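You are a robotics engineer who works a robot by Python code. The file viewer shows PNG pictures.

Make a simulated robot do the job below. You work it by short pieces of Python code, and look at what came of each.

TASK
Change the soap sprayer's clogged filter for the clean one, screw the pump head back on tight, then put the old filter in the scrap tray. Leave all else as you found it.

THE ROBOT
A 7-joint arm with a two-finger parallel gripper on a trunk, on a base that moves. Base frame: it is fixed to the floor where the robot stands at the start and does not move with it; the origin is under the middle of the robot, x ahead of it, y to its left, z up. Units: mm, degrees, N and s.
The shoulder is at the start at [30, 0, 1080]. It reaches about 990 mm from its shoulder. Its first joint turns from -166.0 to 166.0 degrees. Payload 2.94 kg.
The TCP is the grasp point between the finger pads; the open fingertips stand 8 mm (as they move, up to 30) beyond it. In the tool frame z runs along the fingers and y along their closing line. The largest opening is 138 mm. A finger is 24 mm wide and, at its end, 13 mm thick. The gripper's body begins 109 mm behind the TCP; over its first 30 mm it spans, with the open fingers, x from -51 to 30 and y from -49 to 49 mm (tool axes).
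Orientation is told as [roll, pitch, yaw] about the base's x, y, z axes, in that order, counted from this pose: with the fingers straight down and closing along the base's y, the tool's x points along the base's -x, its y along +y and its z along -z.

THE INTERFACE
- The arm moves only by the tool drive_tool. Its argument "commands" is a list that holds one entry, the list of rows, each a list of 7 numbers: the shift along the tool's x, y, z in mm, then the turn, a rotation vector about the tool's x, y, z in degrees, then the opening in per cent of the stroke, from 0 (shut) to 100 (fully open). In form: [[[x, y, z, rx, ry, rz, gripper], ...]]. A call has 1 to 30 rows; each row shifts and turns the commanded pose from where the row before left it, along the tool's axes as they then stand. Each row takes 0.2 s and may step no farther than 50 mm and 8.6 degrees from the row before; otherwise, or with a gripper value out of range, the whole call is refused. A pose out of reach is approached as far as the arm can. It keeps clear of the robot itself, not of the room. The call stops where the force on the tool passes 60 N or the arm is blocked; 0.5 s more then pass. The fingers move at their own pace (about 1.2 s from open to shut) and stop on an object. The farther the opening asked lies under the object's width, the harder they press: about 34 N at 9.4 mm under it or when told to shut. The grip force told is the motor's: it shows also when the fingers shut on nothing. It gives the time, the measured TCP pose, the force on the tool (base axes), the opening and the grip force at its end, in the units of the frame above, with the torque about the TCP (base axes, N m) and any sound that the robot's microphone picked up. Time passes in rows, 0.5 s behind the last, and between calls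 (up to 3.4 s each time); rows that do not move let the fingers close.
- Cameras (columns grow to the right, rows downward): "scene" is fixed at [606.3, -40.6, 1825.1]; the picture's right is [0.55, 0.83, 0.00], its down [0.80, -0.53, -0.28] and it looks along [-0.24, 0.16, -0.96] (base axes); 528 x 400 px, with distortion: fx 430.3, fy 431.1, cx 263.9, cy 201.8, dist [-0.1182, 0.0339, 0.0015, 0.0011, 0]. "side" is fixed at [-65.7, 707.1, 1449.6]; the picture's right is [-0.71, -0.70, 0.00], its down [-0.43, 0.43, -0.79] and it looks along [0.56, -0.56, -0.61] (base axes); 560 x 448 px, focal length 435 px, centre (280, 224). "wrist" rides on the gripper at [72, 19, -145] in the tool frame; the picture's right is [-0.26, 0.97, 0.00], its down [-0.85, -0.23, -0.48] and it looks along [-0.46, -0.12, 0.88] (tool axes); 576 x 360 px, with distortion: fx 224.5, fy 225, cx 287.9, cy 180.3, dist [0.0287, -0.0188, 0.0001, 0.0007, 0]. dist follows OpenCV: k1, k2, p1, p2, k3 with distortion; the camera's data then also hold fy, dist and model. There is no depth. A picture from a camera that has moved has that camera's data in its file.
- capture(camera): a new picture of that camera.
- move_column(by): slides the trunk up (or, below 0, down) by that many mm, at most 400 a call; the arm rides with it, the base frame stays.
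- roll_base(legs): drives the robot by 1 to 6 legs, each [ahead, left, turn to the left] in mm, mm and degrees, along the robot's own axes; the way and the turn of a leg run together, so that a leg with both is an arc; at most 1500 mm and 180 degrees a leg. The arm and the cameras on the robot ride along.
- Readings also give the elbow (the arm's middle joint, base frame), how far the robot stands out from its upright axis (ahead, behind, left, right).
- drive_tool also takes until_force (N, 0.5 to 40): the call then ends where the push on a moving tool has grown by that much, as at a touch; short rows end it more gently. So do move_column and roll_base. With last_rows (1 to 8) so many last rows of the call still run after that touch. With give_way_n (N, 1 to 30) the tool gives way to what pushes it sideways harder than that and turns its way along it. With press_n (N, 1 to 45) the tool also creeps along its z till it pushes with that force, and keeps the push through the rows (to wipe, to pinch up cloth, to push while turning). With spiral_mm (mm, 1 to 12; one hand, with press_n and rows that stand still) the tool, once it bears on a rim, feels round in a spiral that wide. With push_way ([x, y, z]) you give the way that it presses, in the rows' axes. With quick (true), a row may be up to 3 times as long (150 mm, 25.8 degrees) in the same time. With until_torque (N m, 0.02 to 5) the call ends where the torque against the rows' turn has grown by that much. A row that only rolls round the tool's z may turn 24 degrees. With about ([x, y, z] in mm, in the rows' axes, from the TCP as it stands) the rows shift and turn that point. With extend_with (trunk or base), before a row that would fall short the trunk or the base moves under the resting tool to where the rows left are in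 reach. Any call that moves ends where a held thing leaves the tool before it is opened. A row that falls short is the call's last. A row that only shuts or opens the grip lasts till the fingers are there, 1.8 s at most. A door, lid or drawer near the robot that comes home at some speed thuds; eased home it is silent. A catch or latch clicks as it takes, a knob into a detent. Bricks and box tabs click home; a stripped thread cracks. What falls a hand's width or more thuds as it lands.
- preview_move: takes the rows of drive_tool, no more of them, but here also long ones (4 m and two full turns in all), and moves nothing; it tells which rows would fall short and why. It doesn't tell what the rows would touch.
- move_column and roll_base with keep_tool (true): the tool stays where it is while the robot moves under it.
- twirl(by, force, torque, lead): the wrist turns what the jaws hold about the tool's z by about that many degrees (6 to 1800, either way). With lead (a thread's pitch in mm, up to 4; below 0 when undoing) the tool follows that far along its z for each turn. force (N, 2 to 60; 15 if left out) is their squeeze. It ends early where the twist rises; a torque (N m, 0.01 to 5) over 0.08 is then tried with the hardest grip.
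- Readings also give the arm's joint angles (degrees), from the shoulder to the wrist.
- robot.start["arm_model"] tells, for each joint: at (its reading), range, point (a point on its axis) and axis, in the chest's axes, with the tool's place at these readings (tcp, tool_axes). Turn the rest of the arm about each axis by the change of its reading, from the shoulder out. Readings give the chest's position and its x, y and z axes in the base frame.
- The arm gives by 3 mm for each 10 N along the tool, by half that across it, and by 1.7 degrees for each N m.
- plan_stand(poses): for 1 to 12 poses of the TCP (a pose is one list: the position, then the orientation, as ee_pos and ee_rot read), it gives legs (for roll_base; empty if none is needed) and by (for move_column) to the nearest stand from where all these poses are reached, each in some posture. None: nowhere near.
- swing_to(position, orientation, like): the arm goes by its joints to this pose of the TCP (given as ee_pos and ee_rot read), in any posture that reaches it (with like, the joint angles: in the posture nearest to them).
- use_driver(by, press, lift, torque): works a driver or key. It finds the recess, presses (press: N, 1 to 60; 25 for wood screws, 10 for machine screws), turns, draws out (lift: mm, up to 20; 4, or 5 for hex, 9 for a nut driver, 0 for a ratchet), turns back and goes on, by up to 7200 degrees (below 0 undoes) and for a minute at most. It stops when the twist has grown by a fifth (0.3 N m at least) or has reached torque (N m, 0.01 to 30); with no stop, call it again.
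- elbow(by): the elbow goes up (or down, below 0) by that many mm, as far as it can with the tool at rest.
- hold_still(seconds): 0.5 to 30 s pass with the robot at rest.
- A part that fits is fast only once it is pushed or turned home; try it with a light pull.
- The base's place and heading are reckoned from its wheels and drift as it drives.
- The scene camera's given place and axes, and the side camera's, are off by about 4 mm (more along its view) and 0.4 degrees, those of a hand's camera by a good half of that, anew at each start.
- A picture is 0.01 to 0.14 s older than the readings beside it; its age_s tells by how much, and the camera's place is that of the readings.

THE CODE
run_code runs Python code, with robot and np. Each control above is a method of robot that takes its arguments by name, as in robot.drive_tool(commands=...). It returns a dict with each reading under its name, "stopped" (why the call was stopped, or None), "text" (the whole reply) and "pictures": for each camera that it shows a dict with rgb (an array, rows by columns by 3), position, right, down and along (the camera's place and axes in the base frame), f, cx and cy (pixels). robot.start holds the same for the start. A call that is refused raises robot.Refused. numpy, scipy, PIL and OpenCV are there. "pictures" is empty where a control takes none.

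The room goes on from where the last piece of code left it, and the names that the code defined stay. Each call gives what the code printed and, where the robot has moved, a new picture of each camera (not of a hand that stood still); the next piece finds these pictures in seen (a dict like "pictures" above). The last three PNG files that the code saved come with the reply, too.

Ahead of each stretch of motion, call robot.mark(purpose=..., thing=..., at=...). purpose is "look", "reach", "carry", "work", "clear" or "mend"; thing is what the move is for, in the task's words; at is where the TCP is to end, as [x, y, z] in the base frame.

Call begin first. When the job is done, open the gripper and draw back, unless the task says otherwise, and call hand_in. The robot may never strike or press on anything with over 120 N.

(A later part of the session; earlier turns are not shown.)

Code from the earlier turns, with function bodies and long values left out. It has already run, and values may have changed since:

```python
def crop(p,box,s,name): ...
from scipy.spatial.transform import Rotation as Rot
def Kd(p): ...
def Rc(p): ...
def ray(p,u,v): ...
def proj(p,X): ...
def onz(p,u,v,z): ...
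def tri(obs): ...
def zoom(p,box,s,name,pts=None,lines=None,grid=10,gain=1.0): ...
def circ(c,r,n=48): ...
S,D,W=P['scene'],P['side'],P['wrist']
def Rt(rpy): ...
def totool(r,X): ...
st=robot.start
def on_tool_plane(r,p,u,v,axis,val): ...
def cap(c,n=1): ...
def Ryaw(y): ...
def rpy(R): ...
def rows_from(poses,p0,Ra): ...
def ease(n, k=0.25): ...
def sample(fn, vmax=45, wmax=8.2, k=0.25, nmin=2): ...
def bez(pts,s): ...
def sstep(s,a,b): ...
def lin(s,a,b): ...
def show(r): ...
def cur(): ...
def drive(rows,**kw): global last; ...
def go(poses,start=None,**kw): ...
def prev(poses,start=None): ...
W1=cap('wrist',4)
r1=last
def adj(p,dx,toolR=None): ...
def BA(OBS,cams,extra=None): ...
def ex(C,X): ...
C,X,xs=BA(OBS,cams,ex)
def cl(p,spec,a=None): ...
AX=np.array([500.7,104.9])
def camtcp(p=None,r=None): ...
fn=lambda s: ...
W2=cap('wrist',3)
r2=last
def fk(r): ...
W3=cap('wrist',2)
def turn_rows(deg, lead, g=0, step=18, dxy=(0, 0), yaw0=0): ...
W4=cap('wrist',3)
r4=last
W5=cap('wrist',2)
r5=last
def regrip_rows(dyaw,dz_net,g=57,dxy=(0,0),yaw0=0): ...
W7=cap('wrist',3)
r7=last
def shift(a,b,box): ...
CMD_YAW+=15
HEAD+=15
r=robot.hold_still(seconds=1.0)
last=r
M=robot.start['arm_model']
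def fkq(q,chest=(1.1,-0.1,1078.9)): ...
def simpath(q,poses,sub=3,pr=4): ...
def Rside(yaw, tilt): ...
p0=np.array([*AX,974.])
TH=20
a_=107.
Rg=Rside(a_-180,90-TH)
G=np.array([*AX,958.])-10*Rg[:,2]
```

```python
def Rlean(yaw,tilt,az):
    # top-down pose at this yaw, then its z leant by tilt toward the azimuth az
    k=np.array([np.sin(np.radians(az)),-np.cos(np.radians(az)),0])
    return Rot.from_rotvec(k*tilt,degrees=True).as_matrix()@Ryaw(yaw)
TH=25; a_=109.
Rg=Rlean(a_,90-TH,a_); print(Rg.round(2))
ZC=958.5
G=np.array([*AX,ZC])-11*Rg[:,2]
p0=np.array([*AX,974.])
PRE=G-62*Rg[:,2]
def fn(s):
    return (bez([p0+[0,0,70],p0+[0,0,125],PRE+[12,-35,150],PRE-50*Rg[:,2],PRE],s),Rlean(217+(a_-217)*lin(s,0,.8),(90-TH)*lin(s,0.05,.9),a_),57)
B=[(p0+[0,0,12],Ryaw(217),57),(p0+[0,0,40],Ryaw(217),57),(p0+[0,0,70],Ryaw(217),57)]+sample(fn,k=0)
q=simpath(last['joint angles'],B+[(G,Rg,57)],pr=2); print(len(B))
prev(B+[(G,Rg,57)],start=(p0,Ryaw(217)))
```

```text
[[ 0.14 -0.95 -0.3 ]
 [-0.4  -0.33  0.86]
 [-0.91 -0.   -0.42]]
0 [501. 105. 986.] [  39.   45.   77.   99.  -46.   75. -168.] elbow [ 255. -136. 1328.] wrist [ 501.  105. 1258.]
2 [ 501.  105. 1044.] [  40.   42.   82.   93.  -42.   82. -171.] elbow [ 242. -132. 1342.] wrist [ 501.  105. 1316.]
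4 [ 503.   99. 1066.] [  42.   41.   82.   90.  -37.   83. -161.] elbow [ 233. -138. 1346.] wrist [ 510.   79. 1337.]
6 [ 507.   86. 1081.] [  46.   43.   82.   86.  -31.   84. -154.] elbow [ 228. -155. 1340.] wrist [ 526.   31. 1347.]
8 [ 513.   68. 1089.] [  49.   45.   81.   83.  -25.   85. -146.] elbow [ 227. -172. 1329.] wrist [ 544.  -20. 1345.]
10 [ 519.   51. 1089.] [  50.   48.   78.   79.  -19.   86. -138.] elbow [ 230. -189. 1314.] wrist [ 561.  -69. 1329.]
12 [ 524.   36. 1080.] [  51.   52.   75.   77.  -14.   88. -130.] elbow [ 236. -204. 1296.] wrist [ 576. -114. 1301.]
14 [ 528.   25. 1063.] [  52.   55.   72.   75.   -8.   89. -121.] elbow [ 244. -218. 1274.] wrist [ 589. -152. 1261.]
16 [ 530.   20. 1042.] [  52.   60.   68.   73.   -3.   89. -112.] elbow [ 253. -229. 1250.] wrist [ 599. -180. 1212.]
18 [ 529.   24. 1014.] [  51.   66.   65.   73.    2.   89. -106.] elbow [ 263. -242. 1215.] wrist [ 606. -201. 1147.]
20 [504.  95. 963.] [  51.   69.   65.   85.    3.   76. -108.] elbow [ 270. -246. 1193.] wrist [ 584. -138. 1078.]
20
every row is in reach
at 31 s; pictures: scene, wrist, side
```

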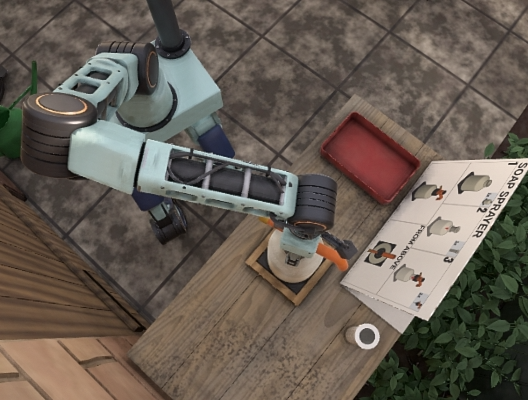

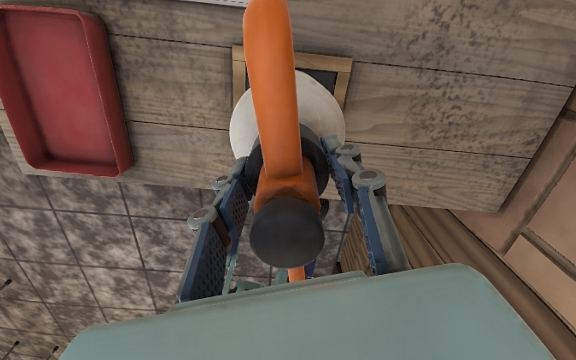

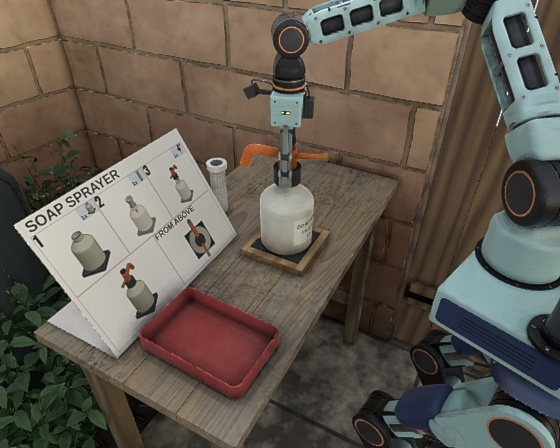

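```python
def tipz(w): return np.interp(w,[0,30,50,61,78,86,138],[30,30,29,27.5,25,23.5,8])
def box(x,y,z,st=8):
    g=[np.linspace(a,b,max(2,int(abs(b-a)/st)+1)) for a,b in(x,y,z)]
    return np.stack(np.meshgrid(*g),-1).reshape(-1,3)
def handpts(g,fingers=True):
    w=g*1.38+.6; t=tipz(w); h=w/2; L=[]
    if fingers:
      for s in(1,-1):
        L+=[box((-12,12),(s*h,s*(h+13)),(t-30,t),6),box((-16,16),(s*(h+3),s*(h+22)),(t-44,t-28),6),box((-12,12),(s*h,s*(h+18)),(t-75,t-35)),box((-17,17),(s*(h+3),s*(h+28)),(t-92,t-68)),box((-12,12),(s*min(h,25),s*(h+20)),(-109,t-85))]
    L+=[box((-51,30),(-49,49),(-180,-109),15),box((52,98),(-5,42),(-180,-138),12),box((-40,40),(-40,40),(-320,-180),20)]
    return np.vstack(L)
def sd_cap(P_,a,b,r):
    a=np.array(a,float);b=np.array(b,float);t=np.clip((P_-a)@(b-a)/((b-a)@(b-a)),0,1); return np.linalg.norm(P_-a-np.outer(t,b-a),axis=1)-r
def sd_cyl(P_,c,r,z0,z1):
    d=np.c_[np.hypot(P_[:,0]-c[0],P_[:,1]-c[1])-r,np.abs(P_[:,2]-(z0+z1)/2)-(z1-z0)/2]
    return np.minimum(d.max(1),0)+np.linalg.norm(np.maximum(d,0),axis=1)
def sd_head(P_,pos,R):
    # head frame: origin collar centre, x handle, z up
    Q=(P_-pos)@R
    return np.min([sd_cyl(Q,(0,0),30,-20,20),sd_cyl(Q,(0,0),20,20,64),sd_cyl(Q,(0,0),17.5,64,85),sd_cap(Q,(0,0,52),(88,0,52),11),sd_cap(Q,(88,0,52),(104,0,8),11),sd_cap(Q,(0,0,46),(-84,0,53),7.5),sd_cap(Q,(0,0,0),(0,0,-110),6)],0)
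def Rz(a): return Rot.from_euler('z',a,degrees=True).as_matrix()
TU=Rz(16.2)
def tw(u,v): return AX+TU[:2,:2]@np.array([u,v])
def sd_card(P_):
    o=np.array([615.4,167.2,755]); e1=np.array([-120.9,400.4,0]); e2=np.array([146,43.6,259]); Q=P_-o
    a=np.clip(Q@e1/(e1@e1),0,1); b=np.clip(Q@e2/(e2@e2),0,1); return np.linalg.norm(Q-np.outer(a,e1)-np.outer(b,e2),axis=1)-3
FIL=np.array([735.4,122.1])
OBST={'bottle':lambda P_:np.minimum(sd_cyl(P_,AX,61,750,915),sd_cyl(P_,AX,45,750,925)),'neck':lambda P_:sd_cyl(P_,AX,26,900,968),'card':sd_card,'clean':lambda P_:sd_cyl(P_,FIL,25,750,899),'table':lambda P_:P_[:,2]-750,
 'wall':lambda P_:(P_[:,:2]-np.array([474.7,-360.4]))@TU[:2,1]}
def clear(poses,obst,extra=None,fingers=True):
    best={}
    for i,(p,R,g) in enumerate(poses):
        Hh=handpts(g,fingers)
        if extra is not None: Hh=np.vstack([Hh,extra])
        P_=Hh@R.T+p
        for k,f in obst.items():
            d=f(P_).min()
            if k not in best or d<best[k][0]: best[k]=(round(float(d),1),i)
    print('clear',best)
ob=dict(OBST); ob['head']=lambda P_:sd_head(P_,np.array([*AX,958.5]),Rz(27.6))
clear([fn(s) for s in np.linspace(0,1,60)],ob)
clear([(PRE+(G-PRE)*s,Rg,57) for s in np.linspace(0,1,12)],ob)
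```

```text
clear {'bottle': (46.6, 59), 'neck': (34.8, 59), 'card': (183.1, 59), 'clean': (161.3, 59), 'table': (208.9, 59), 'wall': (50.3, 53), 'head': (16.8, 8)}
clear {'bottle': (16.8, 11), 'neck': (13.6, 8), 'card': (157.7, 11), 'clean': (150.7, 11), 'table': (182.7, 11), 'wall': (65.0, 0), 'head': (9.6, 8)}
at 31 s; pictures: none, as the robot has not moved
```

```python
CMD=(np.array([*AX,974.]),Ryaw(CMD_YAW))
def move(poses,**kw):
    global CMD
    r=go(poses,start=CMD,**kw)
    if not r['stopped']: CMD=(np.array(poses[-1][0],float),poses[-1][1])
    print('   cmd',CMD[0].round(1),rpy(CMD[1]).round(1),'elbow',r['elbow'])
    return r
robot.mark(purpose='reach',thing='pump head',at=G.round().tolist())
B=[(p0+[0,0,-1.2],Ryaw(217),0),(p0+[0,0,-1.2],Ryaw(217),57),(p0+[0,0,12],Ryaw(217),57),(p0+[0,0,40],Ryaw(217),57),(p0+[0,0,70],Ryaw(217),57)]
tail=sample(fn,k=0)
B+=tail[:-1]+[fn(0.992),fn(1.0)]
print(len(B))
r=move(B)
W8=cap('wrist',3); r8=last
def wc(p,r=None): return adj(p,xs[12:18],Rt((r or last)['ee_rot']))
zoom(wc(W8),(170,40,410,300),4.5,'a.png',lines=cl(wc(W8),[(1043,17.5),(978,30),(938,30)],AX),gain=1.4)
D8=adj(cap('side',4),xs[6:12])
zoom(D8,(235,120,345,220),10,'b.png',lines=cl(D8,[(1043,17.5),(978,30),(938,30)],AX),gain=1.4)
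```

```text
23
{'stopped': None, 'time_s': 35.8, 'ee_pos': [523.2, 43.0, 989.7], 'ee_rot': [0.0, -64.7, 109.0], 'ft_force': [-0.7, 0.1, 0.0], 'wrist_torque': [0.02, 0.02, -0.01], 'opening': 78.3, 'grip_force': 0.1, 'joint angles': [51.1, 68.3, 63.5, 75.3, 3.7, 86.4, -108.1]}
    ["joints allow a turn about the tool's z of: [310.0, -100.0]"]
   cmd [522.2  42.3 989.4] [  0. -65. 109.] elbow [266.8, -244.5, 1197.9]
at 36 s; pictures: scene, wrist, side, a.png, b.png
```

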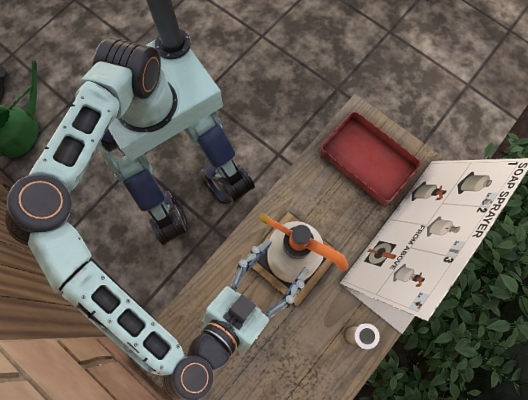

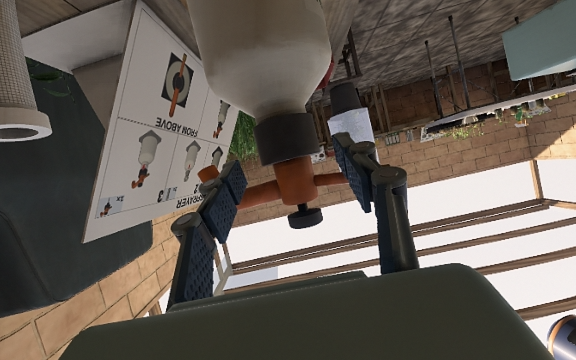

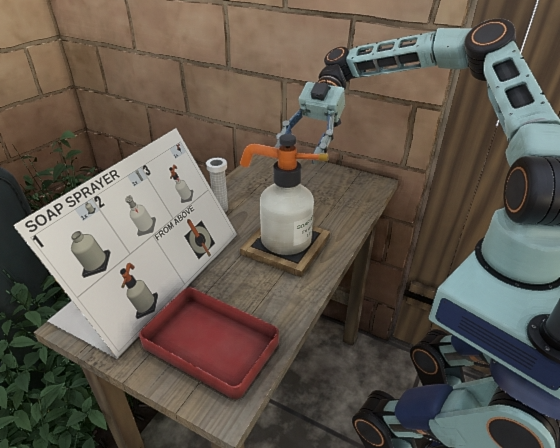

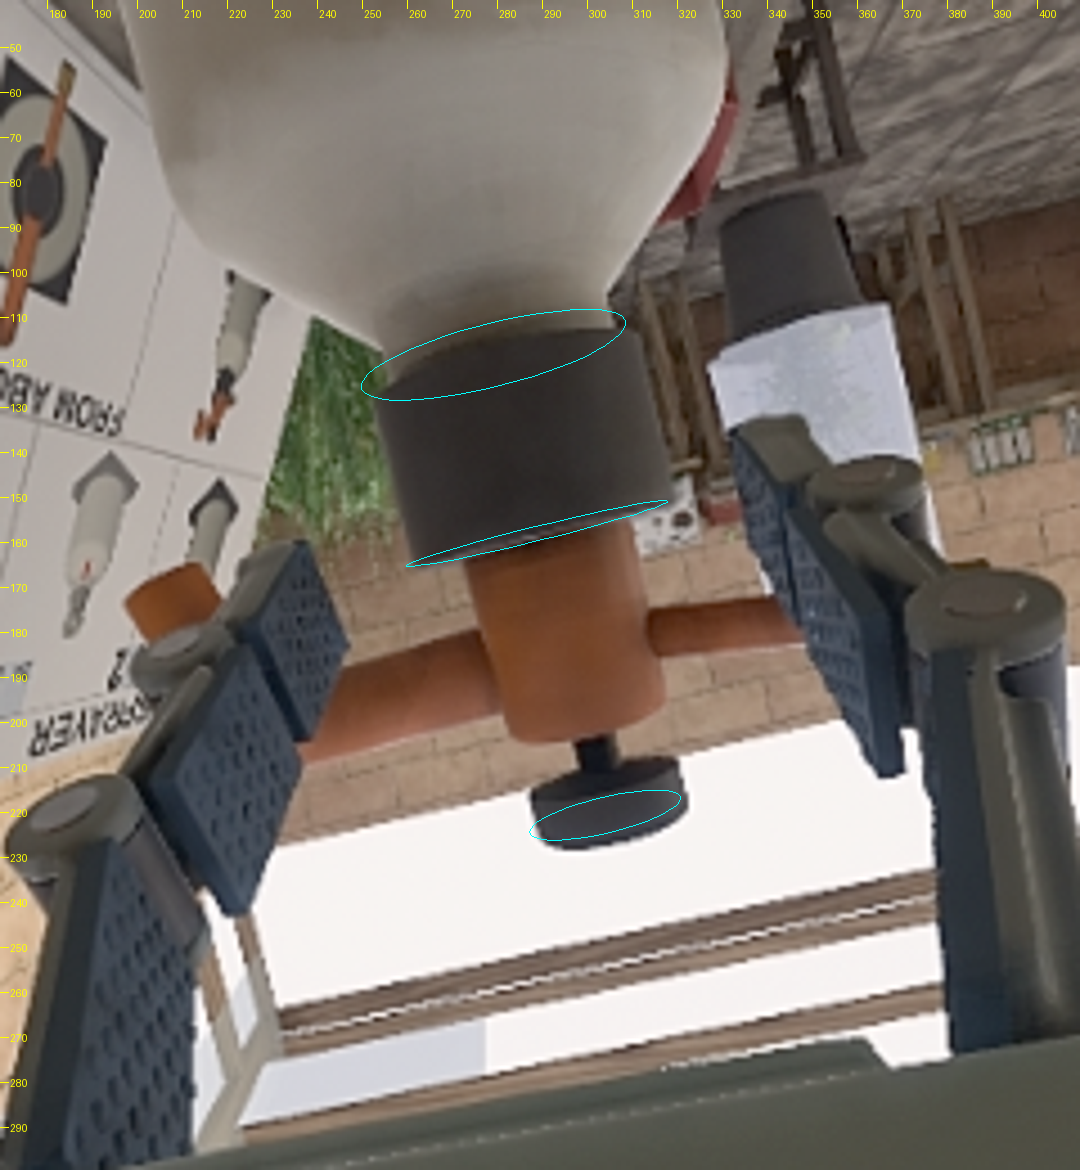

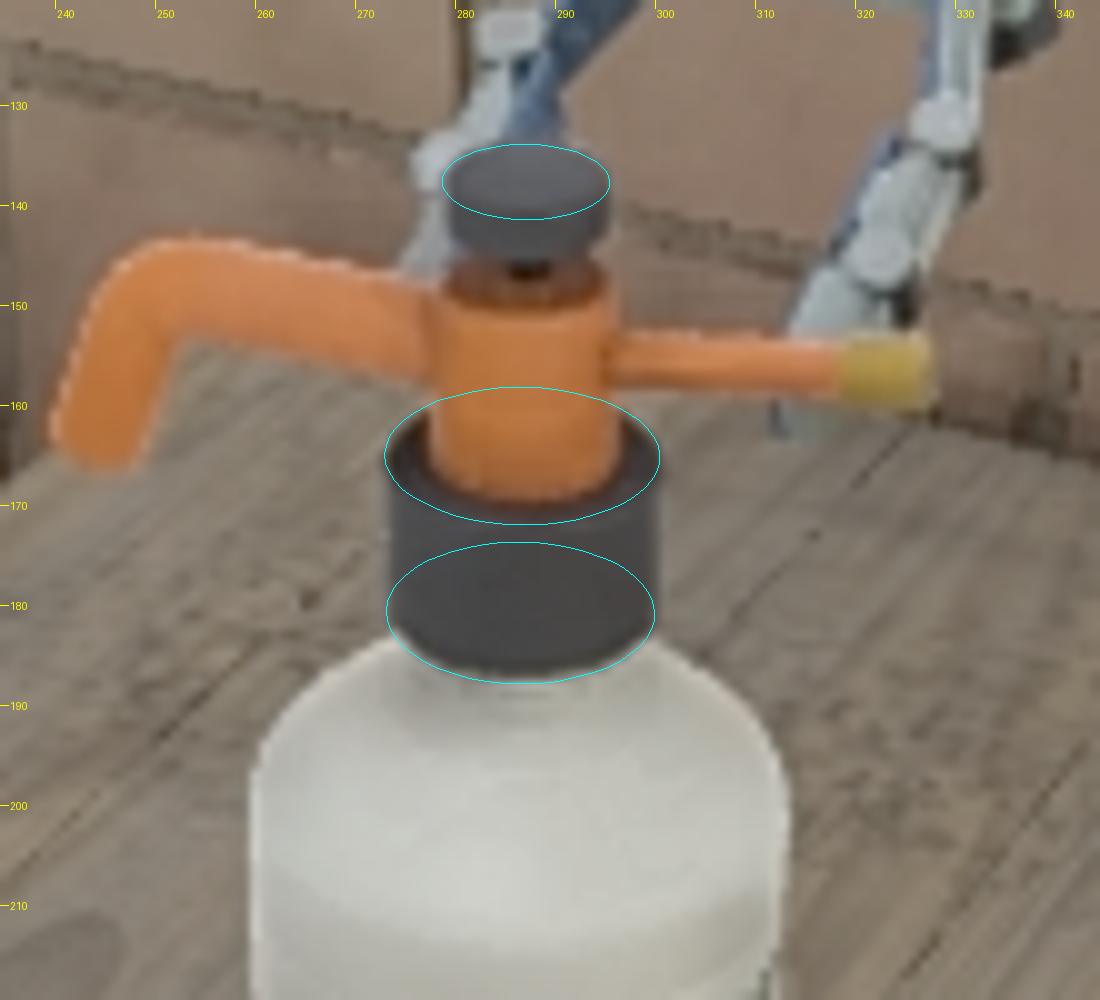

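```python
# camera in the tool frame (given mount, averaged, plus the adjustment)
MT_pos=np.array([72.2,19.2,-145.5]); 
MT_R=np.mean([Rc(w)@Rt(r_['ee_rot']) for w,r_ in((W,st),(W1,r1),(W2,r2),(W4,r4),(W5,r5),(W7,r7),(W8,r8))],0)
def toolcam(p,off=None):
    q=dict(p); q['position']=MT_pos.copy(); q['right'],q['down'],q['along']=MT_R
    return adj(q,xs[12:18] if off is None else off)
def onplane(p,u,v,axis,val):
    o,d=ray(p,u,v); return (o+d*(val-o[axis])/d[axis]).round(1)
T3=toolcam(W3)
print('gripped: knob',onplane(T3,286.2,239,2,-69),'collar',onplane(T3,286.5,171,2,-4))
T8=toolcam(W8)
e=[ray(T8,255.3,145.5)[1],ray(T8,314.8,131.5)[1]]
m=(e[0]+e[1]);m/=np.linalg.norm(m); dist=30.3/np.sin(np.arccos(e[0]@e[1])/2)
print('collar centre in tool',T8['position']+m*dist,dist)
print('world from cam',totool(r8,[*AX,959]), camtcp(W8))
print([ (np.array(w['position'])-np.array(r_['ee_pos'])-Rt(r_['ee_rot'])@np.array([72,19,-145])).round(1).tolist() for w,r_ in((W,st),(W1,r1),(W2,r2),(W4,r4),(W5,r5),(W7,r7),(W8,r8))])
zoom(W8,(0,60,230,260),5,'a.png',gain=1.3)
```

```text
gripped: knob [  3.4   2.  -69. ] collar [ 5.6  2.4 -4. ]
collar centre in tool [ 4.96295223  0.19102128 71.97774998] 228.8714439355467
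world from cam [-0.38741323  1.12149919 72.65632905] [520.62910321  43.47500146 993.20786989]
[[-1.1, 1.1, 1.6], [-0.6, 0.2, 1.8], [-2.3, 1.5, 1.6], [-0.1, 1.2, 3.5], [-1.0, -0.4, 2.3], [-0.1, 2.3, 0.5], [-2.7, 0.3, 3.3]]
at 36 s; pictures: a.png
```

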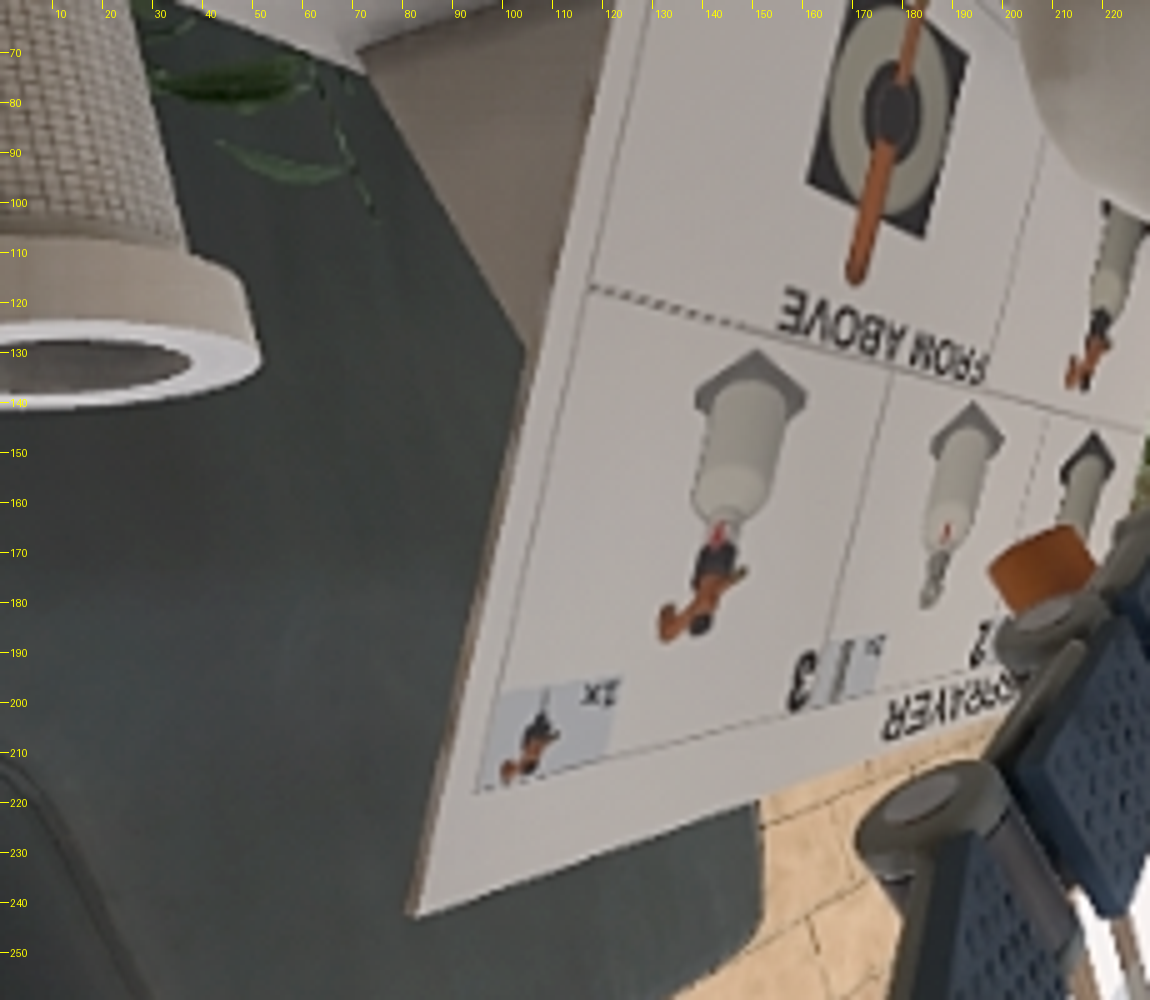

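```python
G1=G-1.0*Rg[:,1]+[0,0,-1.5]
pa=CMD[0].copy()
B=sample(lambda s:(pa+(G1-pa)*s,Rg,57-3*s),vmax=18)+[(G1,Rg,46),(G1,Rg,0)]
r=move(B)
W9=cap('wrist',3); r9=last
zoom(W9,(170,40,410,300),4.5,'a.png',gain=1.5)
```

```text
{'stopped': None, 'time_s': 38.3, 'ee_pos': [504.5, 96.8, 964.1], 'ee_rot': [0.0, -65.0, 109.2], 'ft_force': [-0.4, 0.1, 0.1], 'wrist_torque': [0.01, -0.01, 0.04], 'opening': 61.2, 'grip_force': 33.5, 'joint angles': [50.2, 68.4, 63.5, 84.4, 4.0, 76.8, -108.5]}
    ['mean force: [-0.46, -0.15, 0.21]', "joints allow a turn about the tool's z of: [320.0, -100.0]"]
   cmd [504.9  95.8 961.6] [  0. -65. 109.] elbow [268.8, -244.3, 1201.3]
at 38 s; pictures: scene, wrist, side, a.png
```

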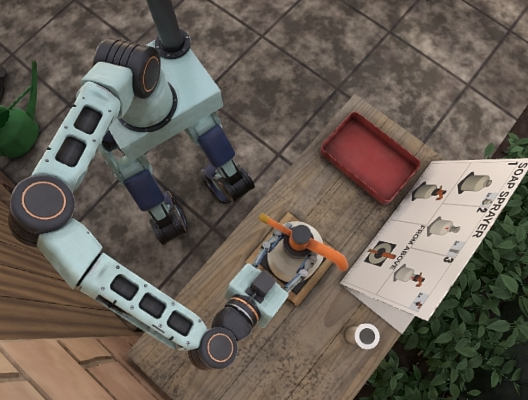

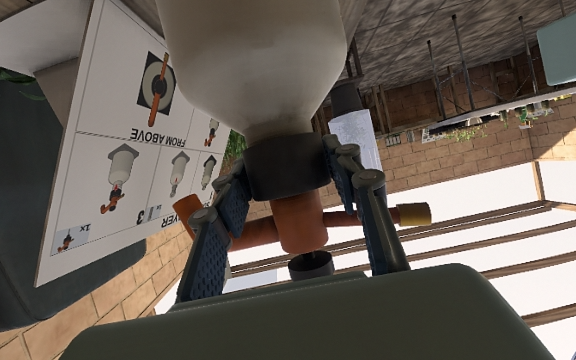

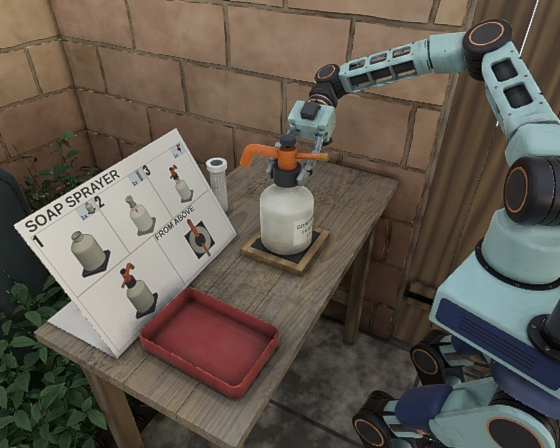

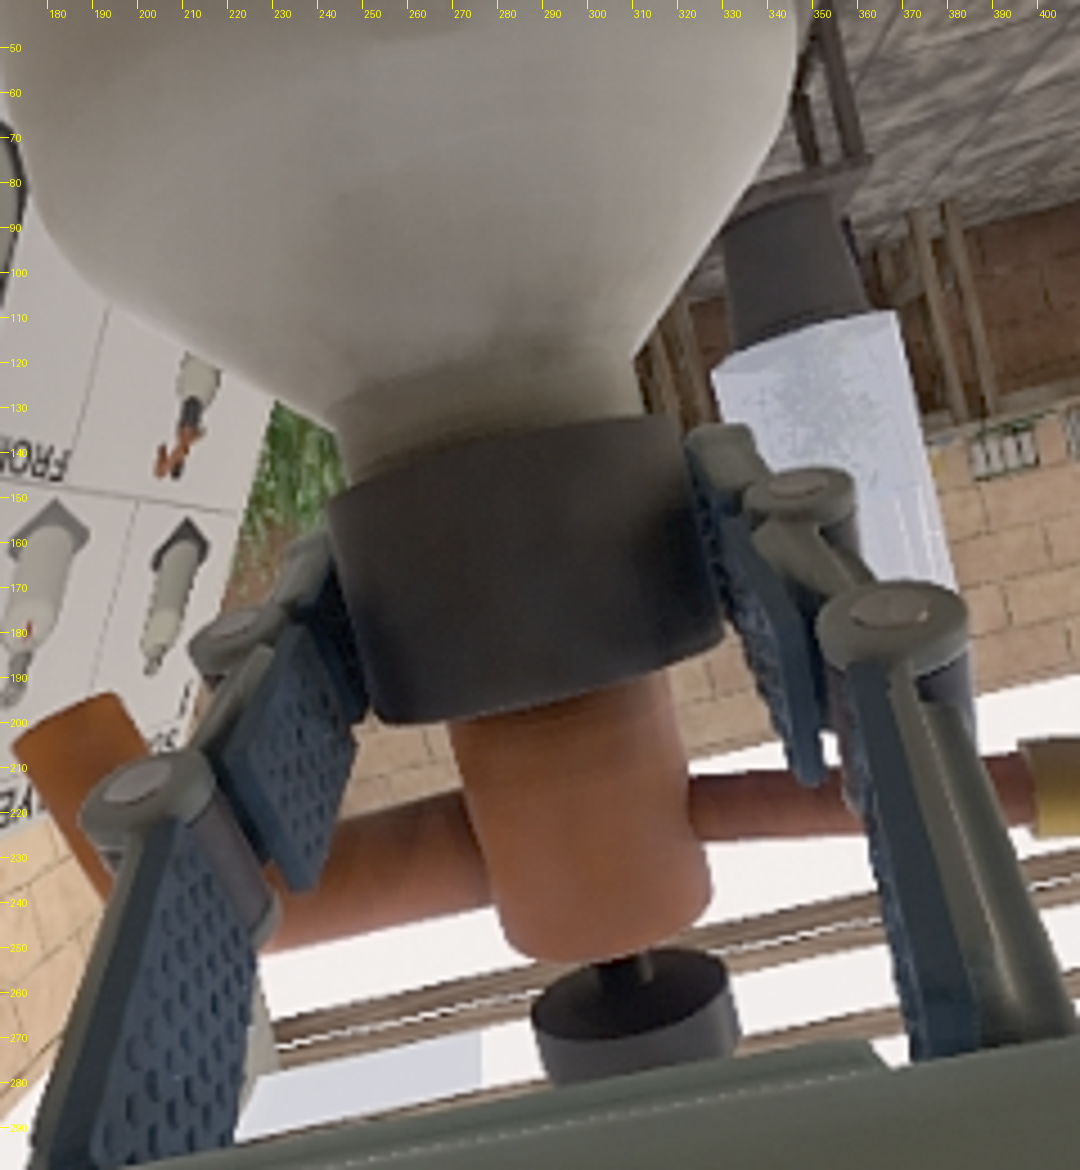

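```python
robot.mark(purpose='carry',thing='pump head',at=[600,-140,790])
r=move([(G1+[0,0,z],Rg,0) for z in (3,7,12,17)],until_force=10)
if not r['stopped'] and r['ft_force'][2]>-6:
    r=move(sample(lambda s:(G1+[0,0,17+s*83],Rg,0),vmax=20))
W10=cap('wrist',3); r10=last
zoom(W10,(150,0,410,260),4.5,'a.png',gain=1.5)
D10=adj(cap('side',4),xs[6:12])
zoom(D10,(235,80,345,220),8,'b.png',gain=1.4)
```

```text
{'stopped': None, 'time_s': 39.5, 'ee_pos': [506.4, 95.6, 981.6], 'ee_rot': [0.2, -64.7, 109.0], 'ft_force': [-0.8, -0.7, -5.0], 'wrist_torque': [-0.1, 0.03, -0.02], 'opening': 61.2, 'grip_force': 32.7, 'joint angles': [50.4, 66.9, 64.4, 84.1, 4.8, 77.8, -107.3]}
    ["joints allow a turn about the tool's z of: [320.0, -110.0]"]
   cmd [504.9  95.8 978.6] [  0. -65. 109.] elbow [268.7, -238.9, 1206.2]
{'stopped': None, 'time_s': 41.1, 'ee_pos': [505.5, 96.6, 1063.1], 'ee_rot': [-0.3, -64.8, 109.4], 'ft_force': [-0.1, 0.0, -5.3], 'wrist_torque': [-0.07, -0.02, 0.04], 'opening': 61.2, 'grip_force': 32.6, 'joint angles': [51.6, 60.4, 68.8, 81.8, 9.0, 82.9, -102.3]}
    ["joints allow a turn about the tool's z of: [310.0, -120.0]"]
   cmd [ 504.9   95.8 1061.6] [  0. -65. 109.] elbow [254.6, -228.4, 1247.2]
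at 41 s; pictures: scene, wrist, side, a.png, b.png
```

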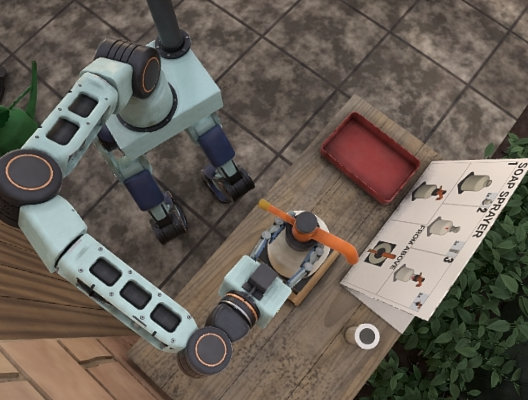

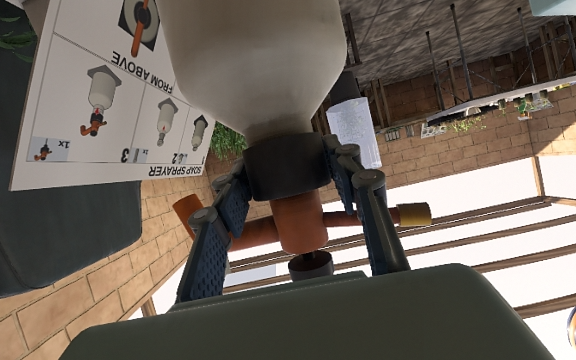

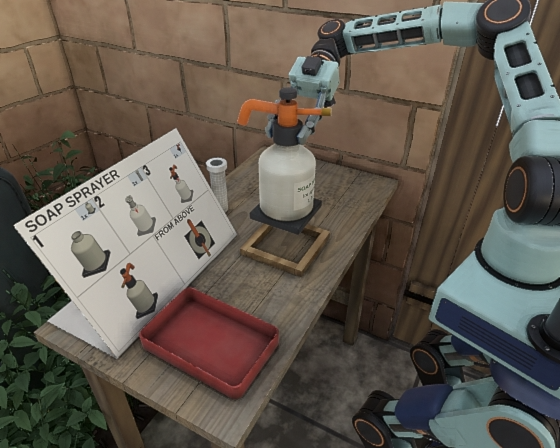

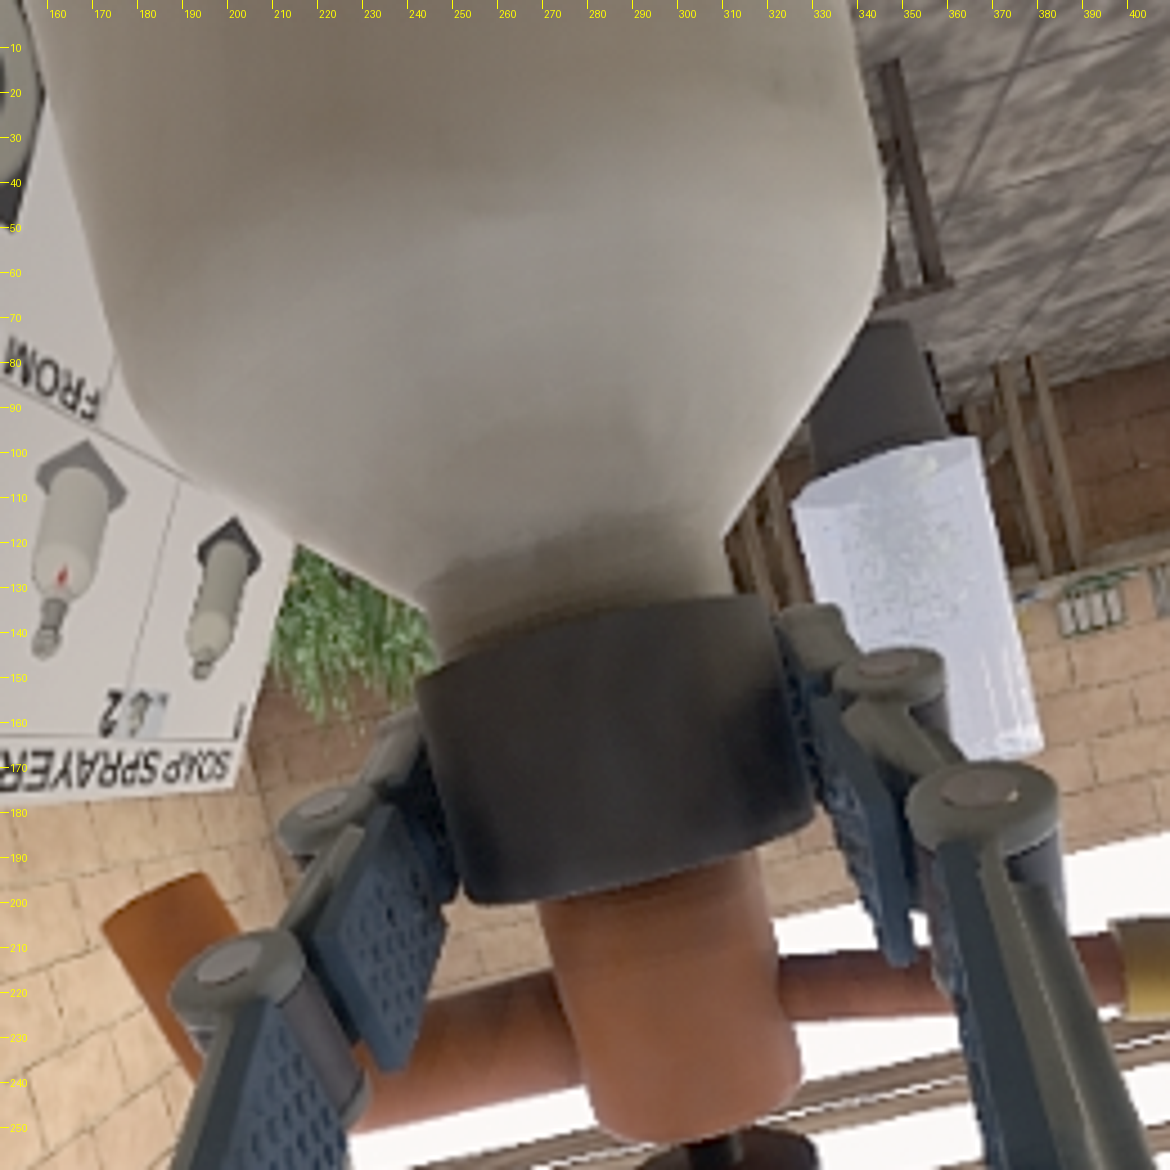

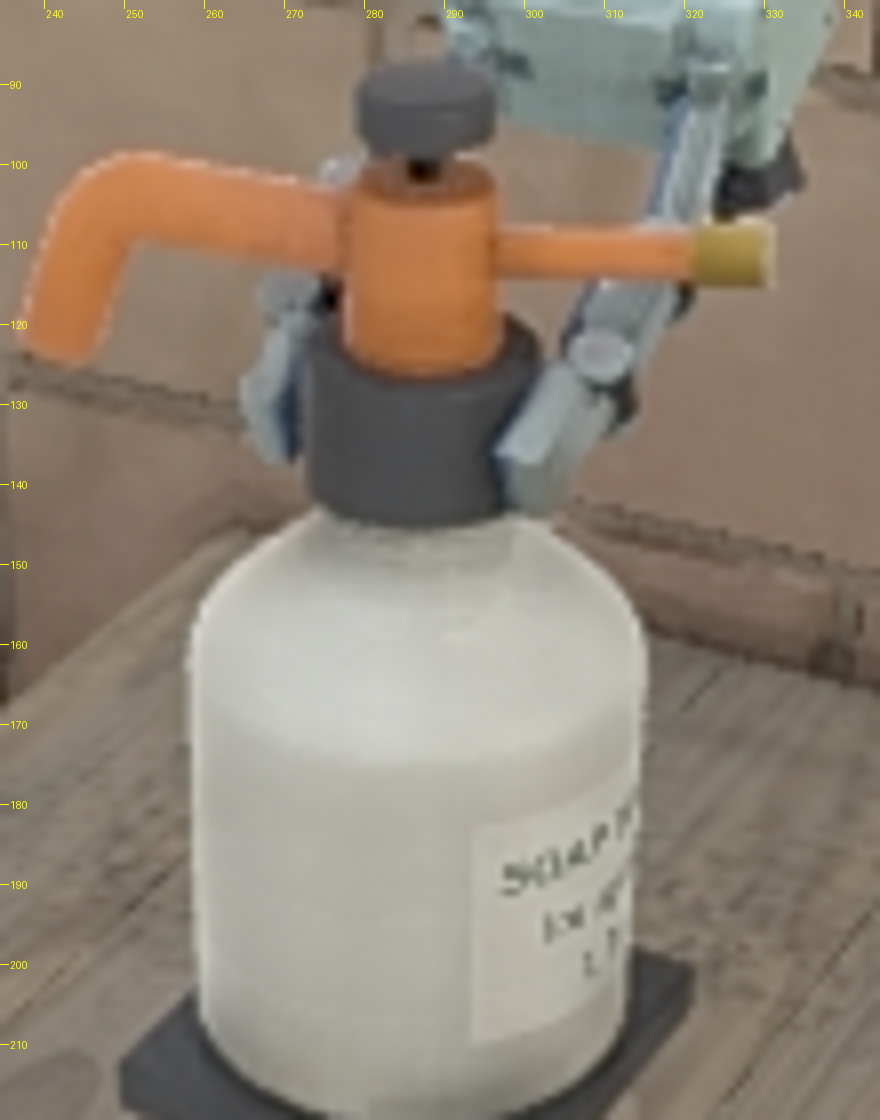

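```python
S10=adj(cap('scene',4),xs[:6])
def sq(c,half,z,ang=16.2): 
    return np.array([[*(np.array(c[:2])+Rz(ang)[:2,:2]@np.array(k)*half),z] for k in((1,1),(1,-1),(-1,-1),(-1,1),(1,1))])
L=[proj(D10,sq(AX,63,z)).tolist() for z in(850,862)]+[proj(D10,sq(AX,64,767)).tolist()]
zoom(D10,(232,185,337,285),10,'a.png',gain=1.5)
zoom(D10,(232,185,337,285),10,'b.png',lines=L,gain=1.5)
zoom(S10,(240,200,345,310),9,'c.png',lines=[proj(S10,sq(AX,63,862)).tolist()],gain=1.5)
print('bottle in wrist',shift(W9,W10,(325,20,360,75)),shift(W9,W10,(160,40,200,100)),'collar',shift(W9,W10,(255,180,325,210)))
```

```text
bottle in wrist [-0.02 -0.02] [0.   0.01] collar [-0.05 -0.02]
at 41 s; pictures: a.png, b.png, c.png
```

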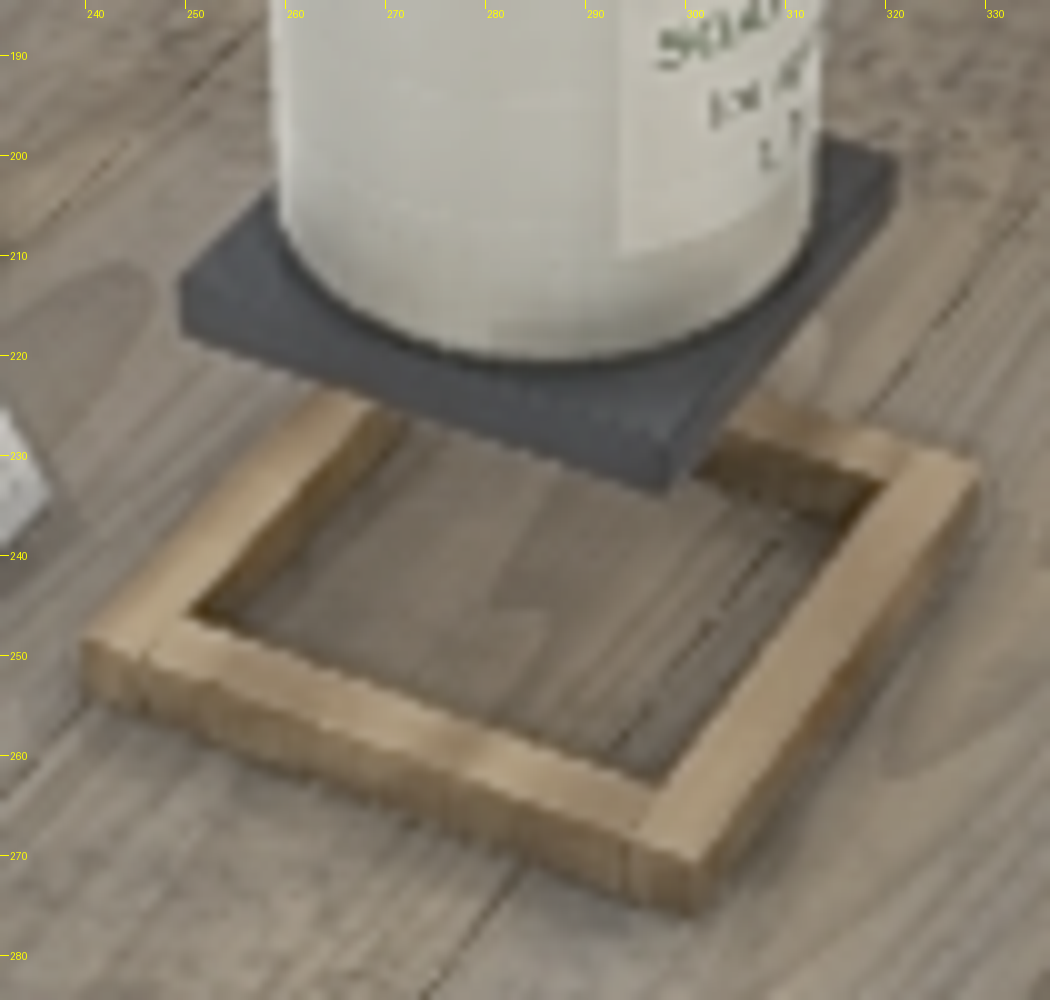

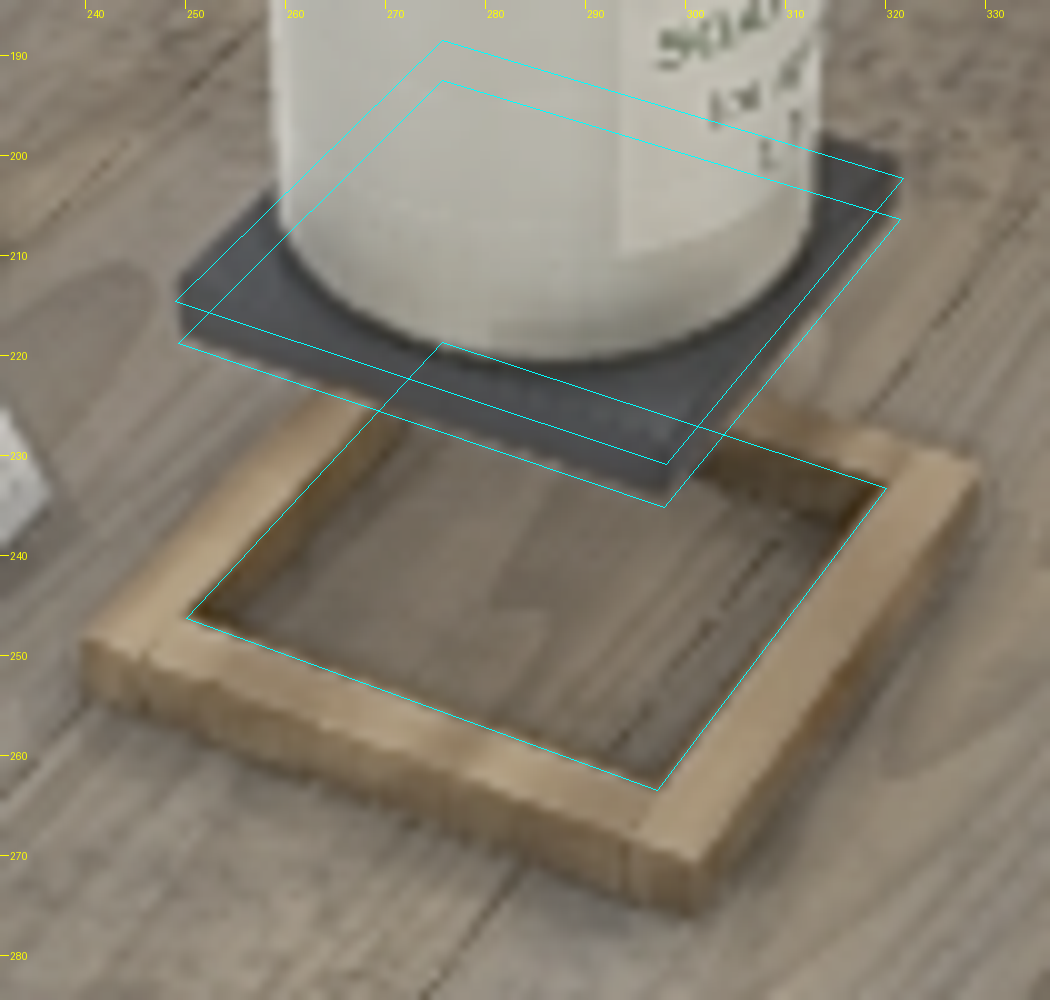

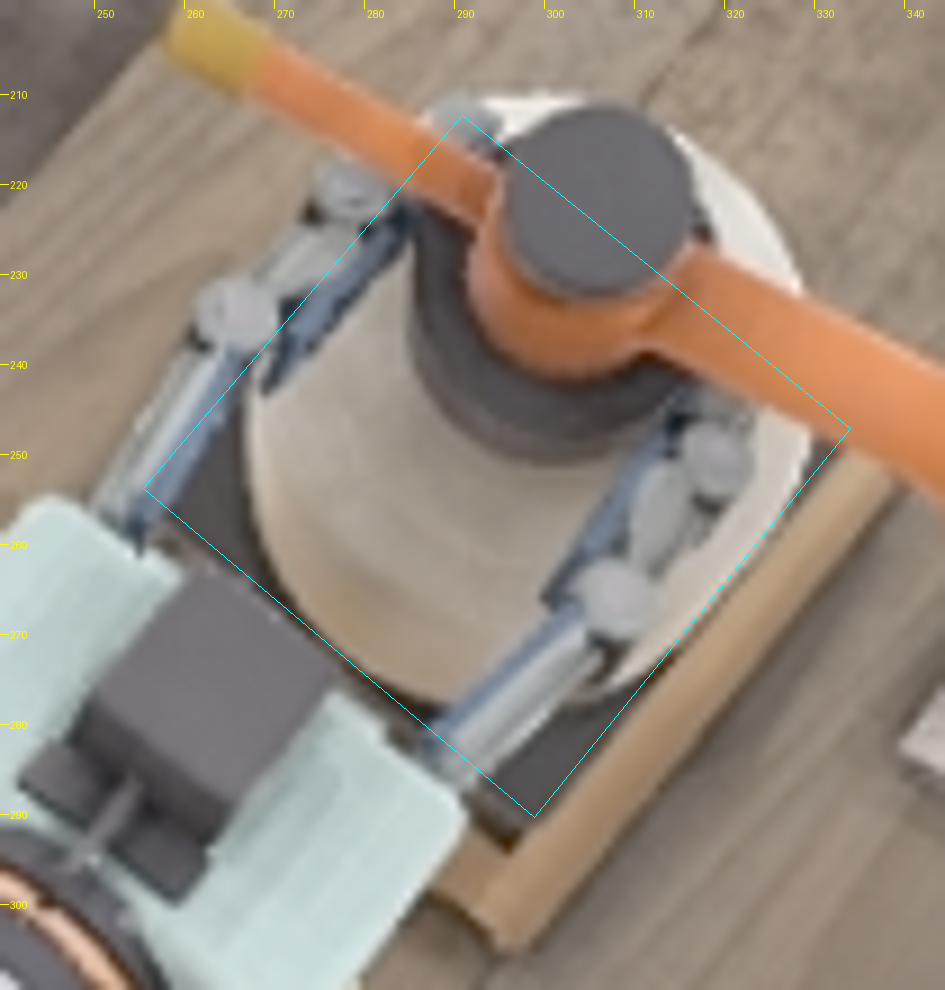

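```python
robot.mark(purpose='mend',thing='soap sprayer',at=G1.round().tolist())
r=move(sample(lambda s:(G1+[0,0,100-s*76],Rg,0),vmax=18))
D11=adj(cap('side',4),xs[6:12]); S11=adj(cap('scene',4),xs[:6])
L=[proj(D11,sq(AX,62.5,z)).tolist() for z in(775,790)]
zoom(D11,(232,200,337,285),10,'a.png',lines=L,gain=1.5)
zoom(S11,(240,200,345,310),9,'c.png',lines=[proj(S11,sq(AX,62.5,790)).tolist()],gain=1.5)
print('bottle in wrist',shift(W9,cap('wrist',2),(325,20,360,75)))
```

```text
{'stopped': None, 'time_s': 42.7, 'ee_pos': [507.5, 96.1, 986.7], 'ee_rot': [-0.5, -64.8, 109.5], 'ft_force': [-0.3, 0.6, -6.4], 'wrist_torque': [-0.08, -0.03, 0.0], 'opening': 61.2, 'grip_force': 33.0, 'joint angles': [50.4, 66.4, 64.6, 83.9, 5.4, 78.1, -107.3]}
    ["joints allow a turn about the tool's z of: [310.0, -110.0]"]
   cmd [504.9  95.8 985.6] [  0. -65. 109.] elbow [270.4, -240.7, 1208.6]
bottle in wrist [ 0.   -0.01]
at 43 s; pictures: scene, wrist, side, a.png, c.png
```

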